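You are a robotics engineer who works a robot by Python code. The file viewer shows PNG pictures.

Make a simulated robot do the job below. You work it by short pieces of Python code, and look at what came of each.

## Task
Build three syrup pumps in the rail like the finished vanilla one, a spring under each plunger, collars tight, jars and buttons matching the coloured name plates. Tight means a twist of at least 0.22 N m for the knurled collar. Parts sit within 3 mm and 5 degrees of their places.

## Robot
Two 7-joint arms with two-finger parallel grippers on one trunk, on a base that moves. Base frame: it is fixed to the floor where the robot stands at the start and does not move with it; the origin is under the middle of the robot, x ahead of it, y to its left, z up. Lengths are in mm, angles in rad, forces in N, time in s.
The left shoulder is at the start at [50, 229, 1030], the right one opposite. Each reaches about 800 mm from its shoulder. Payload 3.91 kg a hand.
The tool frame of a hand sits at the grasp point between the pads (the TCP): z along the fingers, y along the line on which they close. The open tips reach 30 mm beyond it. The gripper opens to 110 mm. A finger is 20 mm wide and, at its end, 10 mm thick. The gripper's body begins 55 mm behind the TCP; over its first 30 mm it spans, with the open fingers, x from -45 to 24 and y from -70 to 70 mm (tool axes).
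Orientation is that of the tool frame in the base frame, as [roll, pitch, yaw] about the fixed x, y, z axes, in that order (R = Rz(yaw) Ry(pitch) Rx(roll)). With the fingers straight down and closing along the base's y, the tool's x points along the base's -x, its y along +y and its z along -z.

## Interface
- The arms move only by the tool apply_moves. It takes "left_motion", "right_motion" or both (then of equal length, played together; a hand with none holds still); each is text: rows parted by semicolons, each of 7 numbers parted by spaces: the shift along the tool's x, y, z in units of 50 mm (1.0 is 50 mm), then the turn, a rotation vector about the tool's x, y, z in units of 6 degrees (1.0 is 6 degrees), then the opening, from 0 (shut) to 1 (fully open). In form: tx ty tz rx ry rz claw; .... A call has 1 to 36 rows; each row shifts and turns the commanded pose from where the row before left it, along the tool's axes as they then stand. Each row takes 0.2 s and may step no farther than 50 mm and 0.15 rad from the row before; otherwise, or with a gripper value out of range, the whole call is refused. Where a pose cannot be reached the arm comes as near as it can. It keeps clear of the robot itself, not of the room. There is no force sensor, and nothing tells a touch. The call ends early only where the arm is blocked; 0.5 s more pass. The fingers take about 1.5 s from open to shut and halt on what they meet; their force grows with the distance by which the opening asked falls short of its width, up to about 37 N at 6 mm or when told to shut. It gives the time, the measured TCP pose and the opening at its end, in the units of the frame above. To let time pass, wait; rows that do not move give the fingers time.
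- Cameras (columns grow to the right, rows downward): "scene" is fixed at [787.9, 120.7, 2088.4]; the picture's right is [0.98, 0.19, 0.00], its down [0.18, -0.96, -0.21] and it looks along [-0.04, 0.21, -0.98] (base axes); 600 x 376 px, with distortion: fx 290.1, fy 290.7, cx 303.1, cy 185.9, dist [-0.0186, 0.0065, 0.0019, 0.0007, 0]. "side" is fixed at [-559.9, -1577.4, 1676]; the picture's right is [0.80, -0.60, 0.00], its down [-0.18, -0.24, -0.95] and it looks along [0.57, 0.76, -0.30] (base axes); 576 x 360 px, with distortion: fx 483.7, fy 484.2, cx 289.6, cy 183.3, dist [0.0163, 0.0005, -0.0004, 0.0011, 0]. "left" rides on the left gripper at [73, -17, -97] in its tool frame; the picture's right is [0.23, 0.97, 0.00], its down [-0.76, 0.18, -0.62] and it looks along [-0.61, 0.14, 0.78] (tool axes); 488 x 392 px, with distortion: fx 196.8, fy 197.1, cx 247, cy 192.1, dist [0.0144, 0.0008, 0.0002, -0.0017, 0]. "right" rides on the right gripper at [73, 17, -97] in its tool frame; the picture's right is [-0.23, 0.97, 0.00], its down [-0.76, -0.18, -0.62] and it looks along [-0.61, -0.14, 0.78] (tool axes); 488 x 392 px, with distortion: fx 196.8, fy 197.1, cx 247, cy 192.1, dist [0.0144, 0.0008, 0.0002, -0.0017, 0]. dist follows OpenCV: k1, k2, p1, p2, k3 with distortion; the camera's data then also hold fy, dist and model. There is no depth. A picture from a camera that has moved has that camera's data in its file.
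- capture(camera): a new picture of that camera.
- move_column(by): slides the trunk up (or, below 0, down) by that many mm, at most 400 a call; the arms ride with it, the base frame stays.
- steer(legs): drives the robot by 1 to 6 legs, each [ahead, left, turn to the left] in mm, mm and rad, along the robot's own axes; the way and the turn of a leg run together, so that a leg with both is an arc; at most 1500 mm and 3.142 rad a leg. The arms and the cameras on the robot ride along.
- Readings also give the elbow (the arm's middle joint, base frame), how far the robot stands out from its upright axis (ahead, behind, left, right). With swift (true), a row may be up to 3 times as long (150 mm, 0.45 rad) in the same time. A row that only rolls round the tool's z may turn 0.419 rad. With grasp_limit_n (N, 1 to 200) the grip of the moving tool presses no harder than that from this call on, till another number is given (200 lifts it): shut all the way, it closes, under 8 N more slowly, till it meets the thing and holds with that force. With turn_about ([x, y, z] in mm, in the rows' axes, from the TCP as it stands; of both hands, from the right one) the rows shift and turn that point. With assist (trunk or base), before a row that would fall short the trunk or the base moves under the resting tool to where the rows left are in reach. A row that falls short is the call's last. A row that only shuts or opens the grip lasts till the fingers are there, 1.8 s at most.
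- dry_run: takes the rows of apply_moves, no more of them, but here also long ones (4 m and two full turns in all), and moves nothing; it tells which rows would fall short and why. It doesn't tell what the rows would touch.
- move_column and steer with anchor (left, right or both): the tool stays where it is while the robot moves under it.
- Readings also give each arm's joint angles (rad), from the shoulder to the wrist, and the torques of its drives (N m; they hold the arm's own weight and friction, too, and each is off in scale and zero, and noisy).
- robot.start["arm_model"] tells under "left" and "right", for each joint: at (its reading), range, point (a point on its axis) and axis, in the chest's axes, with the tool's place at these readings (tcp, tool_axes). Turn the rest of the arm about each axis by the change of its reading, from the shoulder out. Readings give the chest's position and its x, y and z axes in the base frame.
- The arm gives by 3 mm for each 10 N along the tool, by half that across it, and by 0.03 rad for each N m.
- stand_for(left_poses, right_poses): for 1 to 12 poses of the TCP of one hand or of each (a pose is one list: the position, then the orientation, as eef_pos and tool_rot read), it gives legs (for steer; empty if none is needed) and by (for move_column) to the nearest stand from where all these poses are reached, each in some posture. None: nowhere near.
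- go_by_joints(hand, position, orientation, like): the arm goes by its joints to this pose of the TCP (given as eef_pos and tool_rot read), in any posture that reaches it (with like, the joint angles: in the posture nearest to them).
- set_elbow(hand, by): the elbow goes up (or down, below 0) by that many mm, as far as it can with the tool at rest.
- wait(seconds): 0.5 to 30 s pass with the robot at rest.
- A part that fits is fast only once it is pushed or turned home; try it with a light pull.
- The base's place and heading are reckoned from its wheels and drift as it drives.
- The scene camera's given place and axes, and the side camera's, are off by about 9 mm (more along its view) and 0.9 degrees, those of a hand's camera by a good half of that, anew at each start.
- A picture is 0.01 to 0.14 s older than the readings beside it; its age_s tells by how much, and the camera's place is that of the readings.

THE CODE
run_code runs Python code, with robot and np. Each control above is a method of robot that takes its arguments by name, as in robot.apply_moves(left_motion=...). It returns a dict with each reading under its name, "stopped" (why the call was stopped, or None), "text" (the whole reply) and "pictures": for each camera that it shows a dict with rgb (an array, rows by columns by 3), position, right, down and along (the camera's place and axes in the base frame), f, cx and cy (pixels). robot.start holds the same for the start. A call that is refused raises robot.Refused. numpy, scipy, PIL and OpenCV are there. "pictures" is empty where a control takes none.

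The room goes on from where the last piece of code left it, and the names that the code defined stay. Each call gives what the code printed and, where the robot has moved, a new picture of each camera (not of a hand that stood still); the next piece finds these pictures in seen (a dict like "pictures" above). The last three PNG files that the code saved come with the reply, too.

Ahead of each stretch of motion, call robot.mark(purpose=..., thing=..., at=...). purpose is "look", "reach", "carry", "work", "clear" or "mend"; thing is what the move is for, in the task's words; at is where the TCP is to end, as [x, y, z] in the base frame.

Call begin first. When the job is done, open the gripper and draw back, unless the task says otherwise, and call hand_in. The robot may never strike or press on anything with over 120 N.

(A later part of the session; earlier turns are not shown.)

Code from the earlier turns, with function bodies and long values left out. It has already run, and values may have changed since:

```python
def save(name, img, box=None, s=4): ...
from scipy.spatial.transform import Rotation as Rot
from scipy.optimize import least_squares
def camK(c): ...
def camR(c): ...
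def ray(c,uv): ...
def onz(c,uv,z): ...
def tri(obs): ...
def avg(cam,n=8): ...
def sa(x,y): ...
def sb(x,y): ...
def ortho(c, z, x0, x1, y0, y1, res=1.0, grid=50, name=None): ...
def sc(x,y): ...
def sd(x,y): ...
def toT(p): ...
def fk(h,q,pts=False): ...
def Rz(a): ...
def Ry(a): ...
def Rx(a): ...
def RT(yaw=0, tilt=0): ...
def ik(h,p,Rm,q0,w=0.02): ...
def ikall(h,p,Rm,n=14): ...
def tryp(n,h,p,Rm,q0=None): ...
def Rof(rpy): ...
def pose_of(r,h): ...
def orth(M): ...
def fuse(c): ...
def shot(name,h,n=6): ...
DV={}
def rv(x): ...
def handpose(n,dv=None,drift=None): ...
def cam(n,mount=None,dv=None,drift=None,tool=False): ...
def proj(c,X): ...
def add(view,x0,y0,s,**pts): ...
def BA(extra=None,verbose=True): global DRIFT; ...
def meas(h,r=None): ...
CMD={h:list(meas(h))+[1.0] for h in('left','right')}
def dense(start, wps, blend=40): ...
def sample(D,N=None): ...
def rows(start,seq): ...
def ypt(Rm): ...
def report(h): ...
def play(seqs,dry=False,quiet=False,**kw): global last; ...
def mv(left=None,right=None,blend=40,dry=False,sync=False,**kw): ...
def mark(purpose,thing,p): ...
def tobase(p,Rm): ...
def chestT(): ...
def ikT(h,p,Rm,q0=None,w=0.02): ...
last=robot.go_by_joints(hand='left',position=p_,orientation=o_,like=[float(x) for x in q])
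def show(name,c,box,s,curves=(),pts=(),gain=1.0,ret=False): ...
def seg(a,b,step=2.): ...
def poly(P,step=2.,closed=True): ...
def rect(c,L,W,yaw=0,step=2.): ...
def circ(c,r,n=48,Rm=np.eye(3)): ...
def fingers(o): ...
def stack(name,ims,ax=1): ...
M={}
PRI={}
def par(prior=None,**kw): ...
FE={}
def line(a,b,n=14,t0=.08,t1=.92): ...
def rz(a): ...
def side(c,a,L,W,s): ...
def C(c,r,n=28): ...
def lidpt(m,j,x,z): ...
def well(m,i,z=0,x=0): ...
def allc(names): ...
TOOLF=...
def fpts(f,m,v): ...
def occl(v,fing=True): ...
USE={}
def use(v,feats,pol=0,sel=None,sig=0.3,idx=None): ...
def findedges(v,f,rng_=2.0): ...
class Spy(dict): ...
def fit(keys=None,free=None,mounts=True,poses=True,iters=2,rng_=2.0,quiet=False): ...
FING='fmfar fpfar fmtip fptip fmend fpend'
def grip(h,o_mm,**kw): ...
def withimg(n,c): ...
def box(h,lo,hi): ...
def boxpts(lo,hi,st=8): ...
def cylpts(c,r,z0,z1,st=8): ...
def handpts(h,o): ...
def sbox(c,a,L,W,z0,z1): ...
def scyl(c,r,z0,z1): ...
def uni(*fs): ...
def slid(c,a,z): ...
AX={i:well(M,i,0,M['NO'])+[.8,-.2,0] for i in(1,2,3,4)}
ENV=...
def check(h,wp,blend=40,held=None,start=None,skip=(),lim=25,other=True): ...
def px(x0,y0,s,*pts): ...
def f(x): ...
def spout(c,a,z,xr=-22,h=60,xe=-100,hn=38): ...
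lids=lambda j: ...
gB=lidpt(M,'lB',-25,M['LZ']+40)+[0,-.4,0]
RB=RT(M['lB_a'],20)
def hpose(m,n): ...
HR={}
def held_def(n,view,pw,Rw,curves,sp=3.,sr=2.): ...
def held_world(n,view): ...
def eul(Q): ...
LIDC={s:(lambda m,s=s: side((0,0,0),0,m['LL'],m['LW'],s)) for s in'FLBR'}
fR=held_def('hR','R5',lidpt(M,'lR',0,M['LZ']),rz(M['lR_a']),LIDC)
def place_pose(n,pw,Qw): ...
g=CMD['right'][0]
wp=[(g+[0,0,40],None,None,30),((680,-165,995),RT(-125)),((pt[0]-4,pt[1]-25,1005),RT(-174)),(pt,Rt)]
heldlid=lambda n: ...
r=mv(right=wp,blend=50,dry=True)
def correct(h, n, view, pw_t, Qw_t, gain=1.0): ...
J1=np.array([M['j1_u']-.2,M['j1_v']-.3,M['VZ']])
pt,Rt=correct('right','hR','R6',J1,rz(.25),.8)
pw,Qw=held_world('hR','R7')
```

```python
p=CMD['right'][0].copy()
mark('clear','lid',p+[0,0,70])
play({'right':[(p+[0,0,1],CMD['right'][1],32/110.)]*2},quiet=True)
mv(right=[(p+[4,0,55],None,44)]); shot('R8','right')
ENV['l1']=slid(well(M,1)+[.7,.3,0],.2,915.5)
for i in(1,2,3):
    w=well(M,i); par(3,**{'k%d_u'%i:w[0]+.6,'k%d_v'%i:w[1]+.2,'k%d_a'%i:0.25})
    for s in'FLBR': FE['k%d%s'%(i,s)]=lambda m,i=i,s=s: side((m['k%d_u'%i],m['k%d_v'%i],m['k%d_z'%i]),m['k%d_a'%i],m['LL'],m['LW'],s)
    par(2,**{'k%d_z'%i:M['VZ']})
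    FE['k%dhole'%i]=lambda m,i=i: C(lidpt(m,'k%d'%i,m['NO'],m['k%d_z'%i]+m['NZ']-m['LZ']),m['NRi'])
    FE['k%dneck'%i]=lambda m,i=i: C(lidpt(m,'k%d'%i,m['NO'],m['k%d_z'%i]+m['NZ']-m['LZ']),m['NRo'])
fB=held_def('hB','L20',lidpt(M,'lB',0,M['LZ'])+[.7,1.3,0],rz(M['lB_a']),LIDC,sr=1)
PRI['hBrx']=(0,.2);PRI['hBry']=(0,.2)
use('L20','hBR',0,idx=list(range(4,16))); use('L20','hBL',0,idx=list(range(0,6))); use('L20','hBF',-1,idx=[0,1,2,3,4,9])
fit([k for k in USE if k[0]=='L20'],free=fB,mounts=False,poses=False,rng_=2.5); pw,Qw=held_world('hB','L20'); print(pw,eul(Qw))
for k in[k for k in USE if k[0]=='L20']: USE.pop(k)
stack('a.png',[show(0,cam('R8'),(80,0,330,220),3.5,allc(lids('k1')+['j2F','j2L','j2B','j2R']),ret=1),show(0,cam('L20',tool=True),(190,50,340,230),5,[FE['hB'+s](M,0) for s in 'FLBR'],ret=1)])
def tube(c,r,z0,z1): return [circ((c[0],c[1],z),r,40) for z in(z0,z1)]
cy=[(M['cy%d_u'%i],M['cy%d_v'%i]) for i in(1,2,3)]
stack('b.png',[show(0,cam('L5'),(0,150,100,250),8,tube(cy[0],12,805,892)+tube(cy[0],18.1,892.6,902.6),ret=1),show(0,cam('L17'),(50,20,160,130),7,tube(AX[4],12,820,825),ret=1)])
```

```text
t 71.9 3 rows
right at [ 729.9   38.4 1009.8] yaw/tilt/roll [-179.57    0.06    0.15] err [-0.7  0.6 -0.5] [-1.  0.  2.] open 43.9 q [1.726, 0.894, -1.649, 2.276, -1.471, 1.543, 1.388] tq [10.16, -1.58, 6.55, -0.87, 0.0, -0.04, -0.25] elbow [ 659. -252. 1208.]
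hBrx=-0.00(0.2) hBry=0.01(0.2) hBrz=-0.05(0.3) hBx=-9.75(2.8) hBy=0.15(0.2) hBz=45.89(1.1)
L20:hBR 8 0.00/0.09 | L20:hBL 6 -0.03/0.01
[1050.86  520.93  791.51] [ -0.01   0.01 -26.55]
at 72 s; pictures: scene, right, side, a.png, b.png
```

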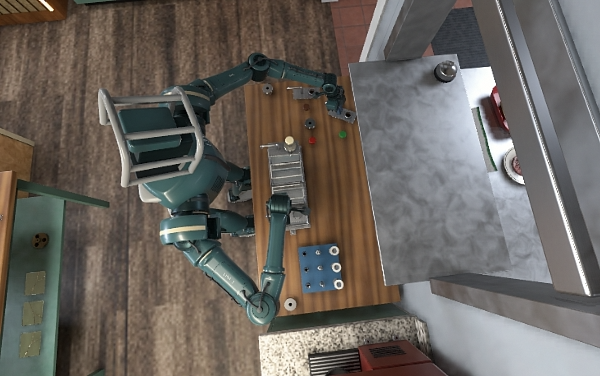

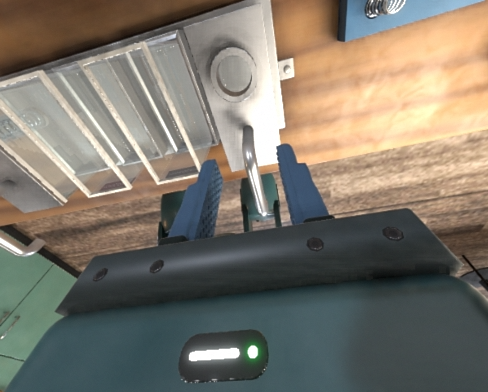

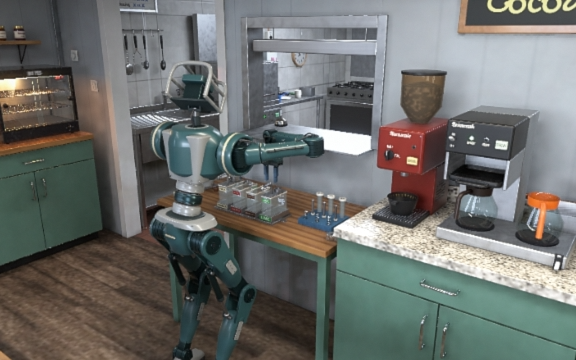

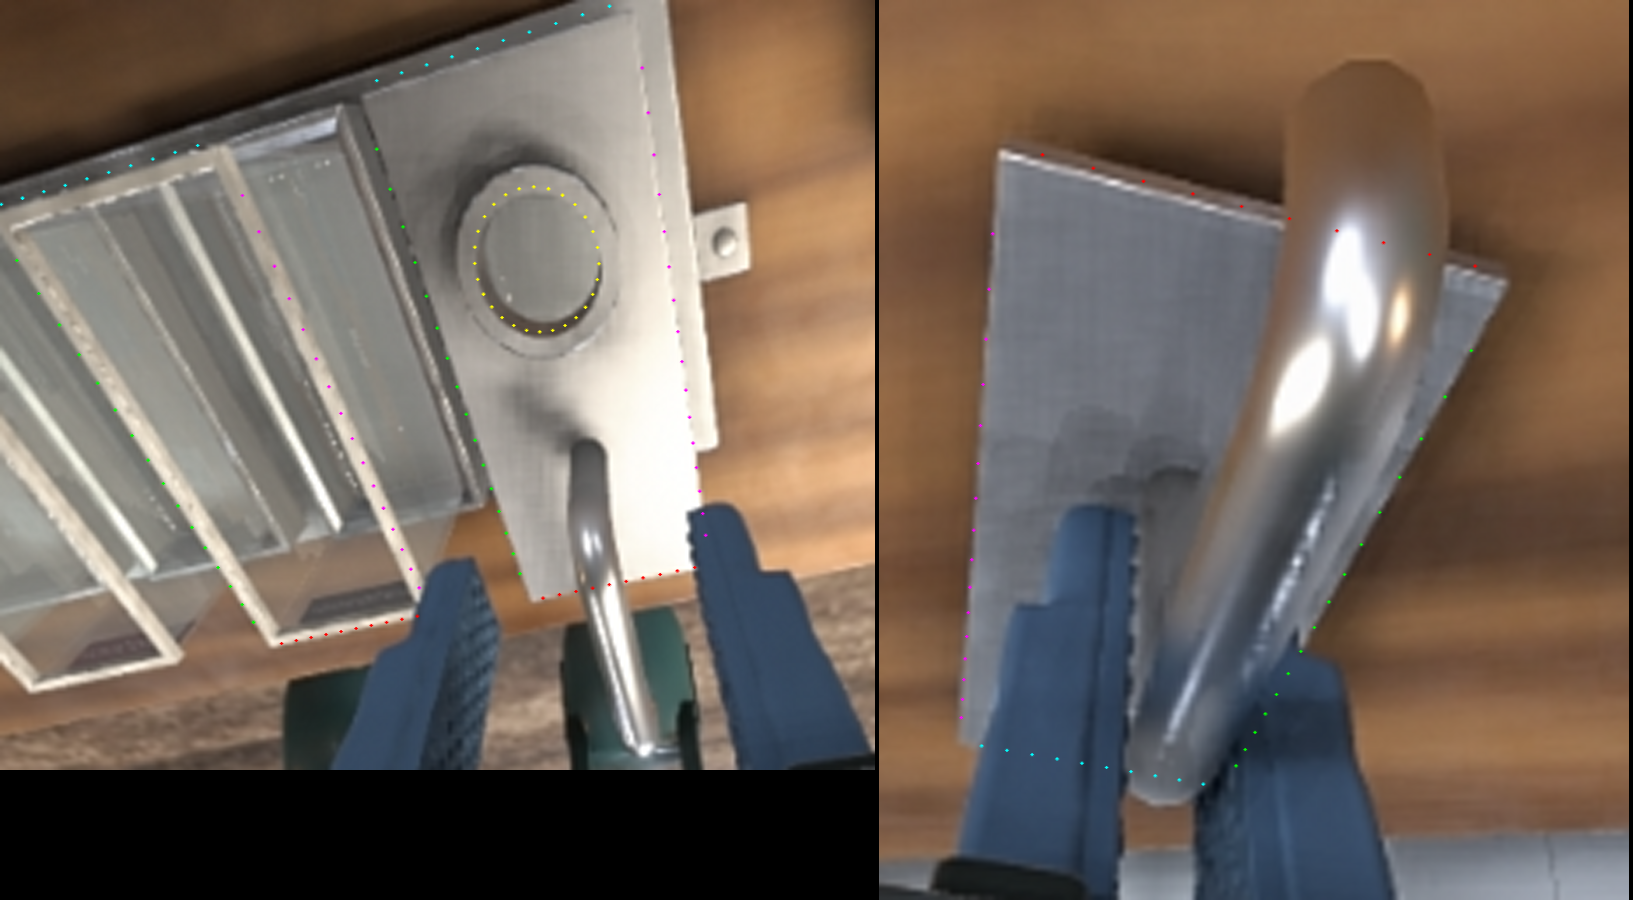

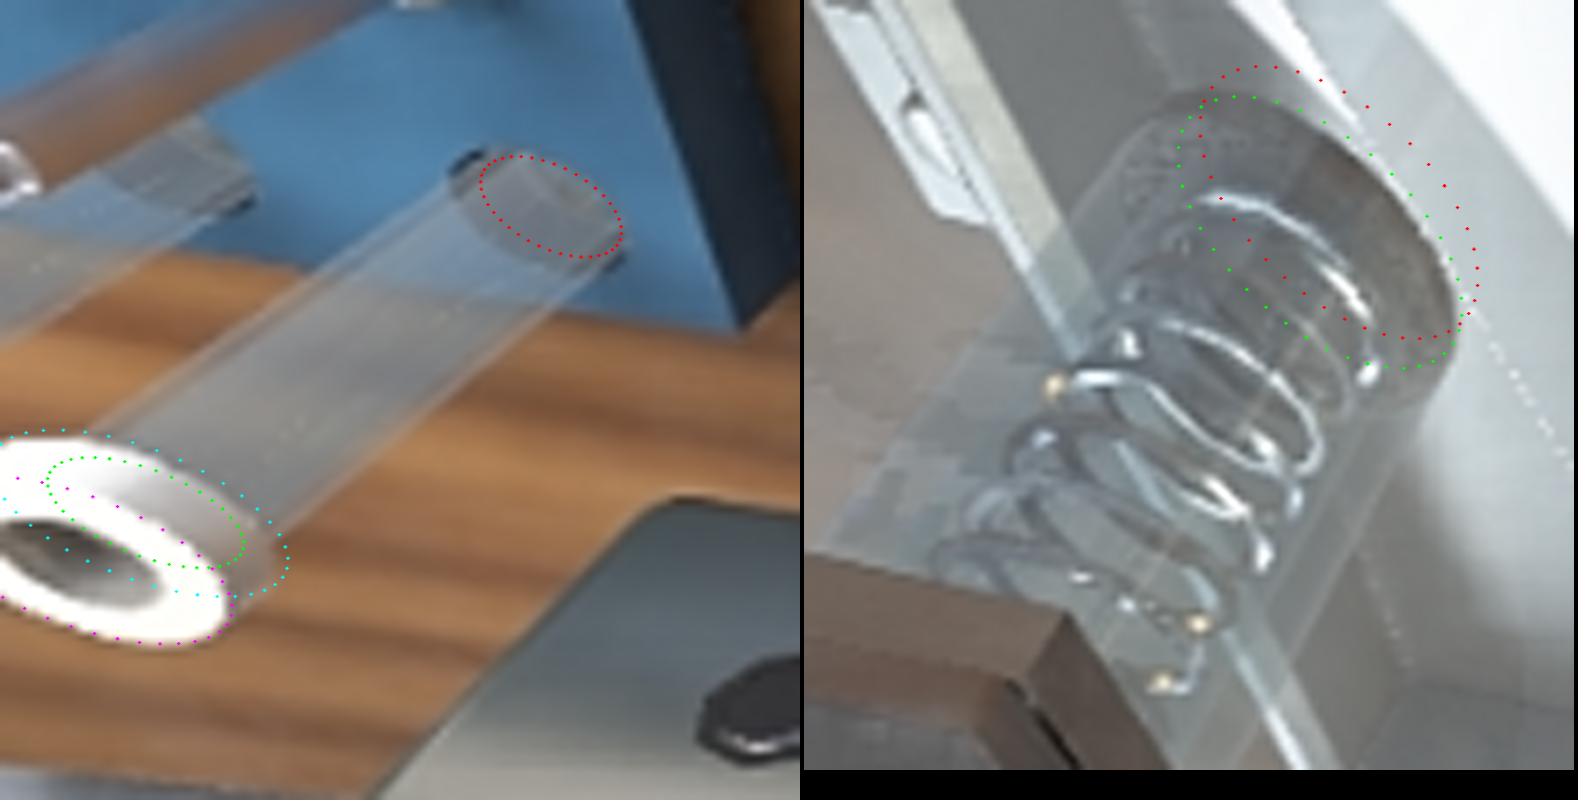

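```python
use('R8','j2F j2L j2B j3F j3L j3B',1,sig=.4); use('R8','k1F k1L k1B',0,sig=.4); use('R8','k1R',0,sig=.5,idx=list(range(10,16))); use('R8','k1neck',0,'far',.5); use('R8',FING,sig=.5)
use('R7','j2F j2L j2B j3F j3L k1L k1B',0,sig=.4); use('R7','k1hole',0,'far',.4)
fit(quiet=True,rng_=2.5); print(DV['R7'],DV['R8'])
c=cam('L20'); uv=px(190,50,5,(123,153),(627,284),(81,741))
def f(x):
    X=np.array([x[0],x[1],x[2]])+np.array([[-1,-1,0],[-1,1,0],[1,-1,0]])*[M['LL']/2,M['LW']/2,0]@rz(x[3]).T
    return np.r_[(proj(c,X)-uv).ravel(),(x[2]-M['LZ'])/2]
s=least_squares(f,[1050,520,791,-26]); print(s.x,s.fun)
held_def('hB','L20',s.x[:3],rz(s.x[3]),LIDC,sr=1)
J3=np.array([752.4,229.7,M['VZ']]); pt,Rt=place_pose('hB',J3+[0,0,30],rz(.25)); print(pt,ypt(Rt))
g=CMD['left'][0]
wl=[(g+[-8,4,35],None,None,30),((935,480,930),RT(-18,20)),((900,300,1000),RT(-3,20)),((850,232,1005),Rt),(pt+[0,0,12],None),(pt,None,None,20)]
ENV.pop('lB'); check('left',wl,40,heldlid('hB'),other=False)
c1=np.array([M['cy1_u'],M['cy1_v'],0])
wr=[((760,0,1030),None),((890,-110,1020),RT(-180),50),(c1+[0,0,975],None)]
check('right',wr,50,other=False); mv(left=wl,right=wr,dry=True)
```

```text
BR=16.35(0.2) BZ=801.30(0.5) CR=25.10(0.1) CZ=804.06(0.5) Ch=5.91(0.1) JL=130.67(0.1) JW=60.58(0.1) JZ=900.12(0.4) JZW=912.12(0.4) LL=132.67(0.2) LW=60.34(0.1) LZ=790.99(0.5) NO=28.31(0.1) NRi=14.12(0.1) NRo=18.94(0.2) NZ=805.70(0.6) VBZ=1003.84(0.5) VCZ=943.55(0.4) VZ=915.65(0.5) WL=142.95(0.4) WP=96.21(0.1) WW=74.13(0.3) WZ=817.35(0.6) W_a=0.25(0.1) W_u=752.39(0.3) W_v=37.43(0.4) YR=18.12(0.2) YZ=902.74(0.7) Yi=9.38(0.2) brown_u=876.64(0.6) brown_v=569.44(0.5) ce_a=3.05(0.2) ce_u=1073.53(0.7) ce_v=660.99(0.3) ch_a=-1.09(0.1) ch_u=763.75(0.2) ch_v=458.28(0.2) colL_u=696.42(0.3) colL_v=686.33(0.4) colM_u=885.32(0.3) colM_v=480.40(0.3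) colR_u=713.18(0.4) colR_v=-321.84(0.7) cy1_u=914.33(0.6) cy1_v=-121.89(0.6) cy2_u=914.67(0.5) cy2_v=-187.11(0.8) cy3_u=915.37(0.6) cy3_v=-251.99(0.9) fgap=0.82(0.1) ftip=29.88(0.3) fw=9.76(0.1) green_u=1035.20(0.6) green_v=410.33(0.6) j1_a=0.35(0.2) j1_u=752.86(0.2) j1_v=38.06(0.3) j2_a=0.26(0.1) j2_u=752.13(0.2) j2_v=133.23(0.2) j3_a=0.57(0.3) j3_u=752.77(0.2) j3_v=229.69(0.4) k1_a=0.23(0.2) k1_u=752.22(0.2) k1_v=37.61(0.3) k1_z=914.94(0.6) lA_a=-3.01(0.3) lA_u=886.50(0.3) lA_v=648.82(0.3) lB_a=-26.58(0.2) lB_u=1050.07(0.5) lB_v=519.63(0.3) lR_a=92.36(0.1) lR_u=645.07(0.3) lR_v=-174.40(0.3) li_a=21.80(0.1) li_u=684.49(0.2) li_v=573.93(0.2) red_u=887.62(0.4) red_v=394.60(0.3)
mount {'left': array([ 0.7 ,  0.91, -2.19,  2.09,  8.86,  7.53]), 'right': array([ 0.76,  0.11, -2.91,  0.03, -0.24,  2.41])} [0.17 0.12 0.32 0.59 0.88 0.63 0.21 0.15 0.35 0.85 1.04 0.83]
R2:fpfar 14 -0.48/0.06 | R3:fpfar 14 -0.40/0.13 | L2:w2B 7 -0.72/0.43 | S:chF 10 -0.48/0.09 | S:chR 16 -0.61/0.09 | S:liF 10 -0.45/0.08 | S:liR 16 -0.62/0.02 | L5:w1B 8 0.65/0.11 | L7:w1B 3 0.44/0.09 | R4:fpfar 14 0.93/0.07 | R4:fptip 6 -0.74/0.13 | R8:fpfar 14 0.74/0.14 | R8:fptip 6 -0.50/0.16 | R7:j2L 16 -0.98/0.11
[ 0.38 -0.62  0.27  0.82  0.45 -0.36] [ 0.46  0.2   0.22  0.   -0.29 -0.46]
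[1052.48  520.26  790.42  -26.7 ] [-0.12  0.07  0.16 -0.   -0.07  0.   -0.28]
[725.88 229.36 986.58] [ 0.51 19.86 -0.23]
   ('held', 'table') 0.4 [1028.  530.  831.]
   ('cam', 'van') 18.4 [912. 363. 976.]
   ('held', 'j3') 21.6 [726. 229. 987.]
   ('fing', 'table') 22.9 [1028.  530.  831.]
   ('fing', 'l1') 5.9 [ 742.   23. 1018.]
16 rows: every row is in reach
at 72 s; pictures: scene, side
```

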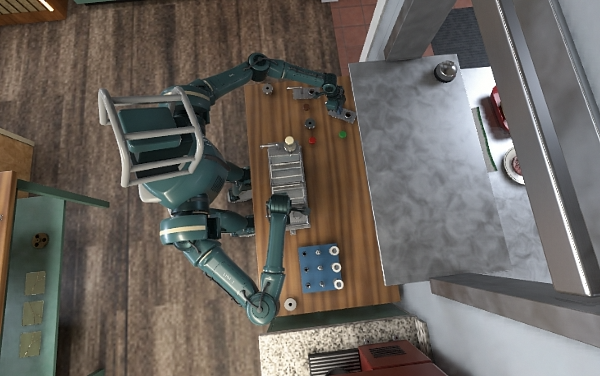

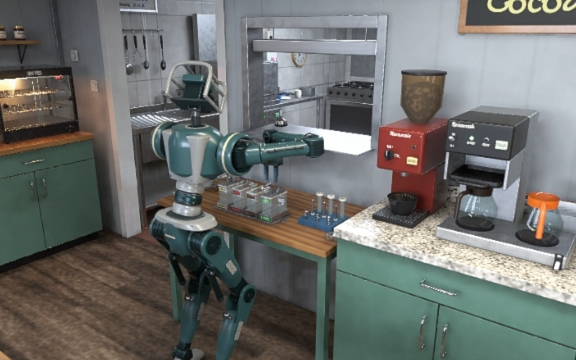

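```python
wr=[((765,25,1040),None),((890,-110,1020),RT(-180),50),(c1+[0,0,975],None)]
mark('carry','lid',pt)
mv(left=wl,right=wr,blend=40)
shot('L21','left'); shot('R9','right')
stack('a.png',[show(0,cam('L21'),(30,0,400,260),3,allc(['j3F','j3L','j3B','j3R','j2F','j2L','j2B','j2R','vcol','vlR']),ret=1),show(0,cam('L21',tool=True),(190,50,340,230),4,[FE['hB'+s](M,0) for s in 'FLBR'],ret=1)])
show('b.png',cam('R9'),(60,0,420,240),4.5,allc(['cy1','cy1hole','cy2','cy2hole','cy3','cy3hole']))
```

```text
t 75.5 16 rows
left at [725.8 230.3 987.9] yaw/tilt/roll [ 0.58 19.82 -0.26] err [-0.1  1.   1.3] [-1.  1.  1.] open 10.7 q [1.566, 0.344, -1.602, 2.248, 1.216, -1.655, 1.887] tq [10.81, -0.25, 5.94, 0.76, -0.49, -0.28, 0.08] elbow [ 736.  522. 1172.]
right at [ 915.5 -121.1  975.8] yaw/tilt/roll [179.97  -0.29  -0.03] err [1.2 0.8 0.8] [ 1. -5. -0.] open 49.9 q [1.655, 0.937, -1.723, 1.482, -1.515, 1.485, 0.557] tq [13.1, -2.04, 8.15, -0.32, 0.01, -0.05, -0.18] elbow [ 651. -262. 1188.]
at 75 s; pictures: scene, right, left, side, a.png, b.png
```

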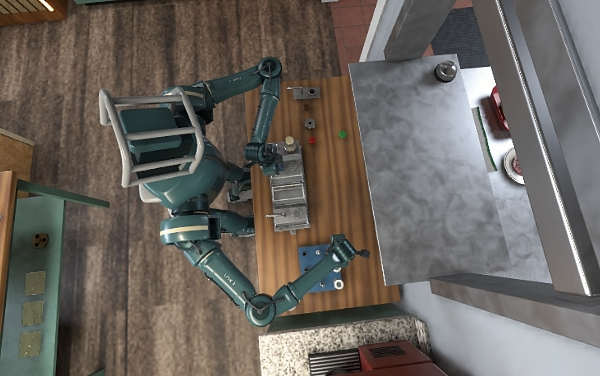

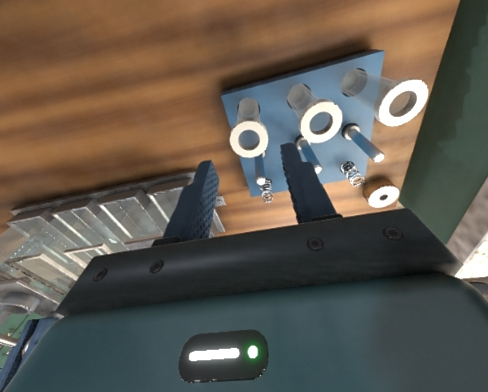

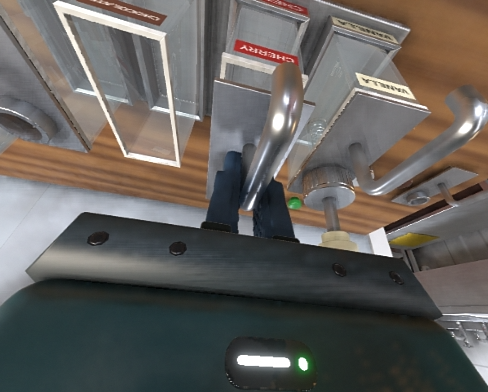

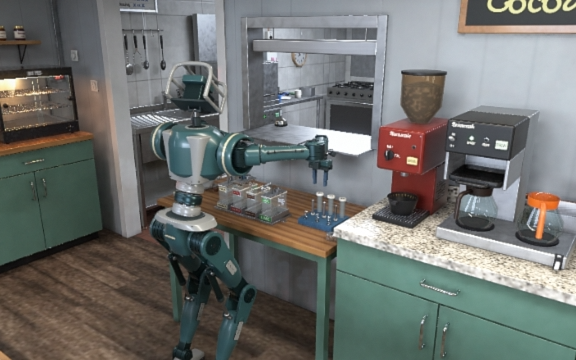

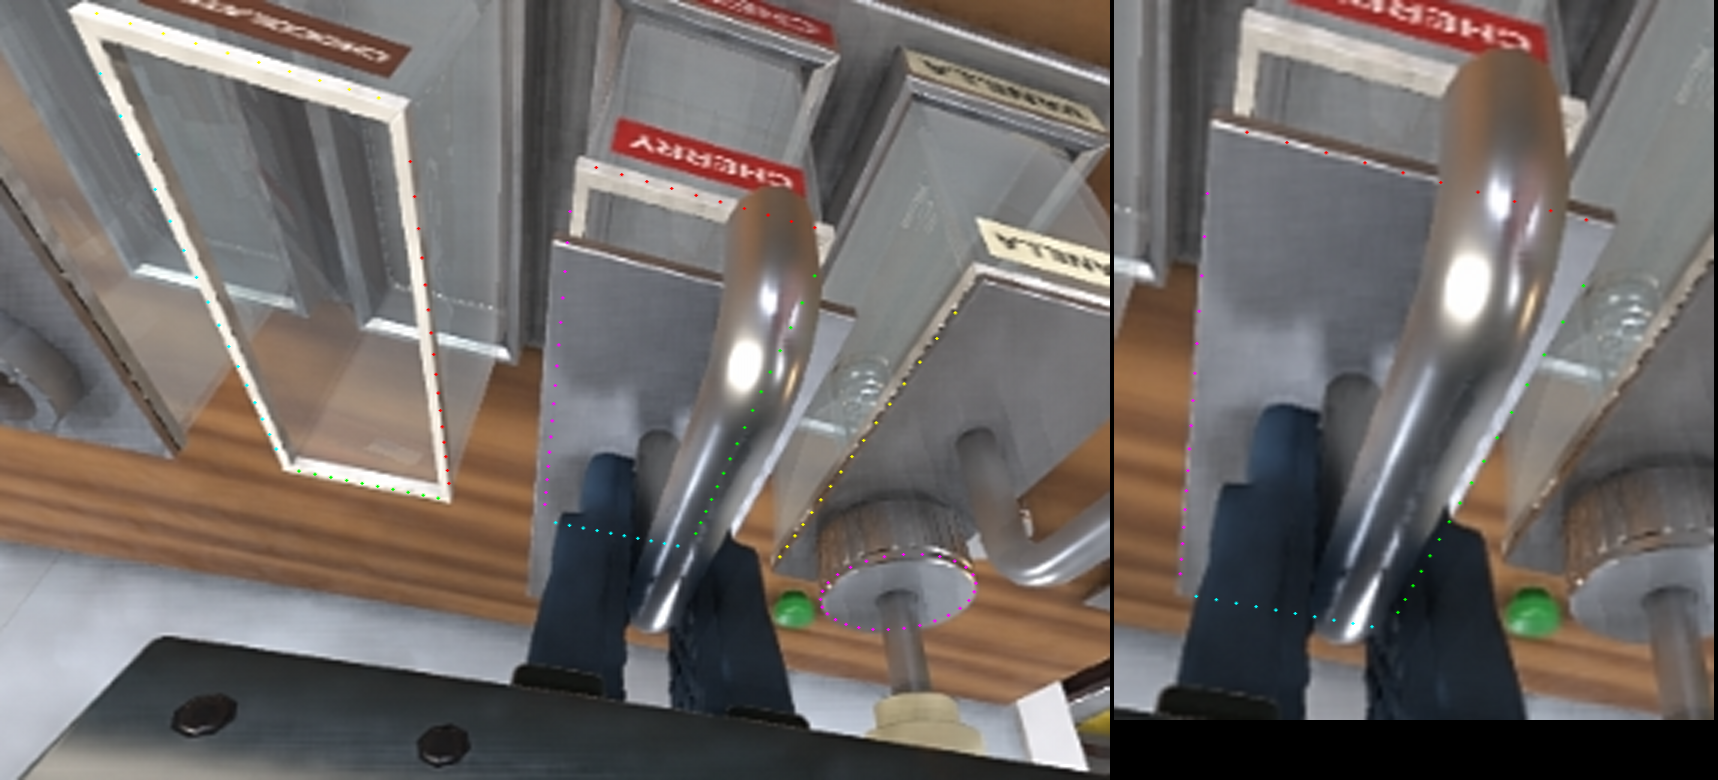

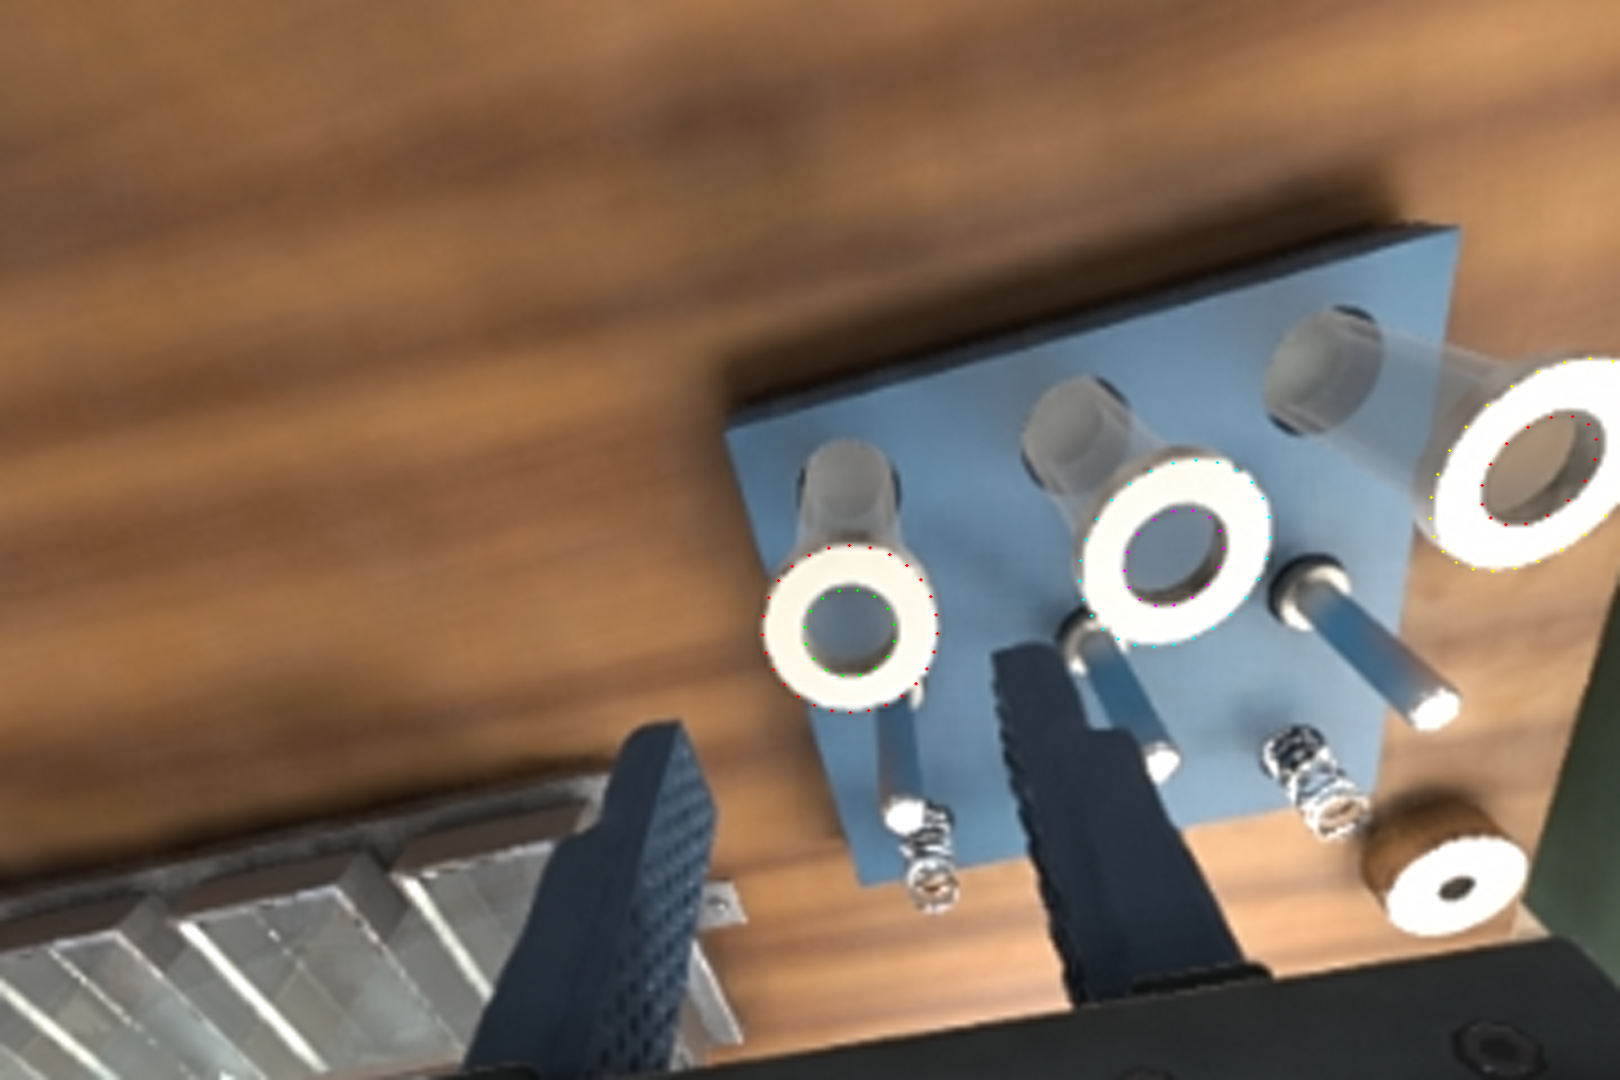

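```python
use('L21','j2B j2R',1,sig=.4); use('L21','j2L',1,sig=.8); use('L21','vcol',0,'far',.5); use('L21','k1B',0,sig=.5); use('L21','j3R',1,sig=.5,idx=[14,15]); 
use('R9','cy1 cy2 cy3',1,'far'); use('R9','cy1hole cy2hole cy3hole',-1); use('R9','colR',1,'far',.4); use('R9','colRhole',-1)
fit(quiet=True); print(DV['L21'],DV['R9'])
pw,Qw=held_world('hB','L21'); print(pw,eul(Qw))
J3=np.array([752.2,229.7,915.2]); pt,Rt=correct('left','hB','L21',J3,rz(.3),.8); print(pt,ypt(Rt))
mark('carry','lid',pt)
mv(left=[(pt+[0,0,16],Rt,None,14),(pt+[0,0,-1.5],None,None,8)]); shot('L22','left')
pw,Qw=held_world('hB','L22'); print(pw,eul(Qw))
stack('a.png',[show(0,cam('L22'),(30,0,400,260),3,[rect(J3,M['LL'],M['LW'],.25,5)]+allc(['j2F','j2L','j2B','j2R']),ret=1),show(0,cam('L22',tool=True),(190,50,340,230),4,[FE['hB'+s](M,0) for s in 'FLBR'],ret=1)])
```

```text
BR=16.35(0.2) BZ=801.40(0.5) CR=25.03(0.1) CZ=804.25(0.5) Ch=5.95(0.1) JL=130.68(0.1) JW=60.59(0.1) JZ=900.22(0.4) JZW=912.29(0.4) LL=132.61(0.2) LW=60.30(0.1) LZ=791.17(0.5) NO=28.32(0.1) NRi=14.10(0.1) NRo=18.91(0.2) NZ=805.87(0.6) VBZ=1003.97(0.5) VCZ=943.95(0.4) VZ=915.89(0.4) WL=142.83(0.4) WP=96.21(0.1) WW=74.14(0.3) WZ=817.50(0.6) W_a=0.26(0.1) W_u=752.45(0.3) W_v=37.47(0.3) YR=17.98(0.1) YZ=902.80(0.4) Yi=9.86(0.1) brown_u=876.59(0.6) brown_v=569.42(0.5) ce_a=3.05(0.2) ce_u=1073.35(0.7) ce_v=660.96(0.3) ch_a=-1.08(0.1) ch_u=763.74(0.2) ch_v=458.28(0.2) colL_u=696.39(0.3) colL_v=686.34(0.4) colM_u=885.30(0.3) colM_v=480.40(0.2) colR_u=713.29(0.4) colR_v=-322.17(0.5) cy1_u=914.66(0.3) cy1_v=-122.14(0.3) cy2_u=915.07(0.3) cy2_v=-187.16(0.3) cy3_u=915.51(0.3) cy3_v=-252.33(0.4) fgap=0.83(0.1) ftip=29.82(0.3) fw=9.76(0.1) green_u=1035.11(0.6) green_v=410.36(0.6) j1_a=0.35(0.2) j1_u=752.90(0.2) j1_v=38.06(0.3) j2_a=0.25(0.1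) j2_u=752.18(0.2) j2_v=133.24(0.2) j3_a=0.58(0.3) j3_u=752.81(0.2) j3_v=229.79(0.4) k1_a=0.22(0.2) k1_u=752.27(0.2) k1_v=37.51(0.2) k1_z=915.57(0.5) lA_a=-3.00(0.3) lA_u=886.41(0.3) lA_v=648.77(0.3) lB_a=-26.57(0.2) lB_u=1049.91(0.4) lB_v=519.66(0.3) lR_a=92.35(0.1) lR_u=645.06(0.2) lR_v=-174.43(0.3) li_a=21.80(0.1) li_u=684.47(0.2) li_v=573.92(0.2) red_u=887.56(0.4) red_v=394.62(0.3)
mount {'left': array([ 0.7 ,  0.89, -2.3 ,  2.03,  9.06,  7.46]), 'right': array([ 0.71,  0.18, -2.99,  0.52,  0.08,  2.52])} [0.16 0.12 0.31 0.57 0.85 0.61 0.19 0.14 0.33 0.75 0.91 0.78]
R2:fpfar 14 -0.47/0.06 | L2:w2B 7 -0.87/0.26 | S:chF 10 -0.46/0.09 | S:chR 16 -0.61/0.08 | S:liF 10 -0.44/0.08 | S:liR 16 -0.61/0.03 | L5:w1B 8 0.52/0.11 | L7:w1B 3 0.40/0.11 | R4:fpfar 14 0.94/0.06 | R4:fptip 6 -0.73/0.07 | R8:fpfar 14 0.73/0.13 | R8:fptip 6 -0.49/0.19 | R7:j2L 16 -1.05/0.12
[-0.33 -0.11 -0.67  0.2   0.5  -0.24] [-0.22  0.   -0.21  0.54 -0.27 -0.26]
[751.98 230.41 946.15] [-0.02  0.09  0.32]
[725.97 228.78 955.7 ] [ 0.49 19.94 -0.21]
t 76.7 5 rows
left at [727.2 230.1 953.9] yaw/tilt/roll [ 0.58 19.88 -0.21] err [ 1.2  1.3 -0.3] [0. 1. 1.] open 10.7 q [1.506, 0.342, -1.672, 2.236, 1.117, -1.62, 1.894] tq [9.85, -0.32, 5.52, 0.88, -0.03, -0.08, 0.03] elbow [ 734.  522. 1152.]
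[753.08 230.16 913.96] [ 0.05 -0.06  0.32]
at 77 s; pictures: scene, left, side, a.png
```

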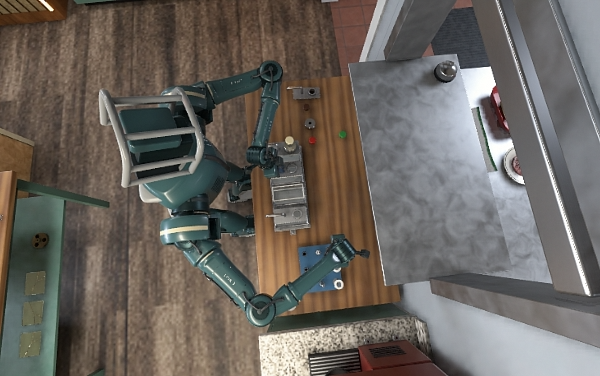

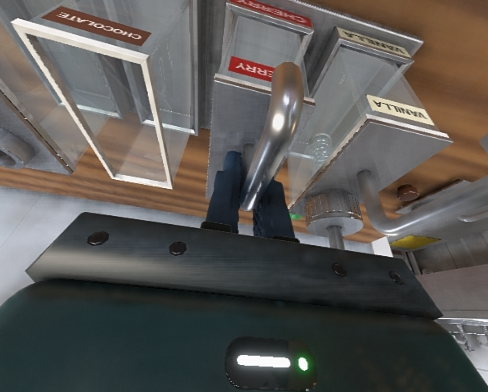

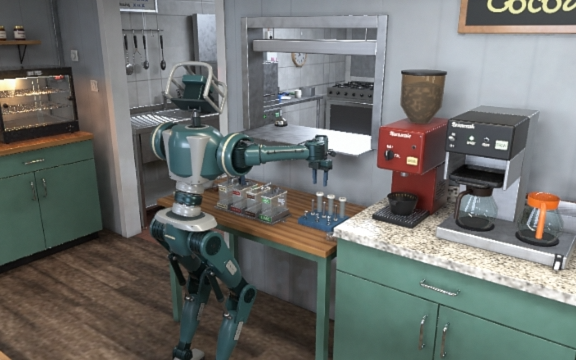

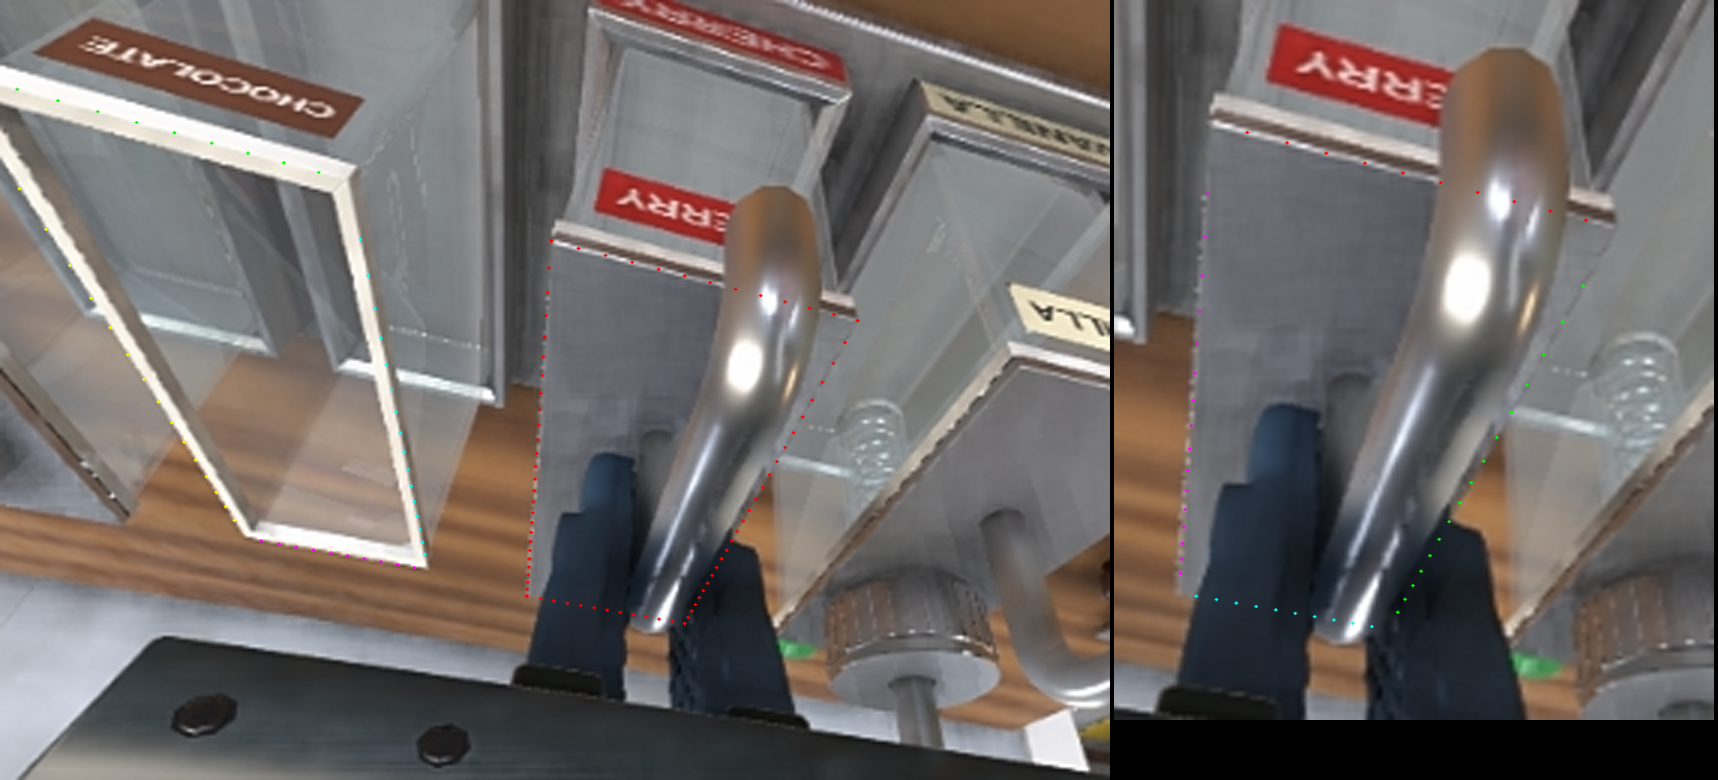

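```python
ENV['l3']=slid(well(M,3)+[.5,0,0],.2,915.5)
p=CMD['left'][0].copy(); R0_=CMD['left'][1]
gA=lidpt(M,'lA',-25,M['LZ']+42)+[-.3,-.8,0]; RA=RT(M['lA_a'])
wl=[(p+[-8,0,60],None),((735,290,1065),RT(0,10),36),((830,580,1010),RT(-3,2)),(gA+[0,0,85],RA),(gA,None,None,28)]
check('left',wl,50,start=[p,R0_,32/110])
hp,hR=handpose('R9'); offR=hp-CMD['right'][0]; print(offR,Rot.from_matrix(hR@CMD['right'][1].T).as_rotvec()*1000)
gC=np.array([M['cy1_u'],M['cy1_v'],925.4])-offR*.8; RC=rv(-.7*Rot.from_matrix(hR@CMD['right'][1].T).as_rotvec())@RT(-180)
mark('clear','lid',wl[0][0])
play({'left':[(p+[0,0,1],R0_,32/110.)]*2},quiet=True)
mark('reach','lid and cylinder',gA)
mv(left=wl,right=[(gC,RC,48,15)],blend=50)
shot('L23','left'); shot('R10','right')
show('a.png',cam('L23'),(0,0,488,280),3.5,allc(lids('lA')+['brown','colM']))
show('b.png',cam('R10'),(130,20,430,240),5,allc(['cy1','cy1hole','cy2','cy2hole'])+tube((M['cy1_u'],M['cy1_v']),13,790.7,805))
```

```text
('fing', 'l3') 5.8 [ 721.  239. 1020.]
   ('fing', 'lA') 11.6 [861. 649. 887.]
   ('fing', 'j3') 12.7 [726. 229. 955.]
   ('body', 'l3') 16.4 [726. 229. 955.]
   ('fing', 'van') 17.5 [ 761.  368. 1050.]
[0.6  0.69 1.07] [ 1.42 -5.21 -1.22]
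t 81.8 18 rows
left at [861.  651.3 833.2] yaw/tilt/roll [-3.03  0.11 -0.09] err [-0.2  2.   0. ] [-2. -2. -1.] open 35.7 q [1.234, 1.107, -1.578, 1.354, 1.489, -1.237, 0.195] tq [10.55, 3.59, 5.95, 0.92, 0.01, 0.03, 0.07] elbow [ 584.  704. 1123.]
right at [ 913.4 -121.1  926.1] yaw/tilt/roll [179.91  -0.11   0.21] err [-0.7  1.6  1.6] [-3. -6. -2.] open 49.0 q [1.566, 0.923, -1.751, 1.463, -1.559, 1.388, 0.557] tq [13.59, -0.9, 7.73, -0.28, -0.02, -0.1, -0.24] elbow [ 654. -261. 1172.]
at 82 s; pictures: scene, right, left, side, a.png, b.png
```

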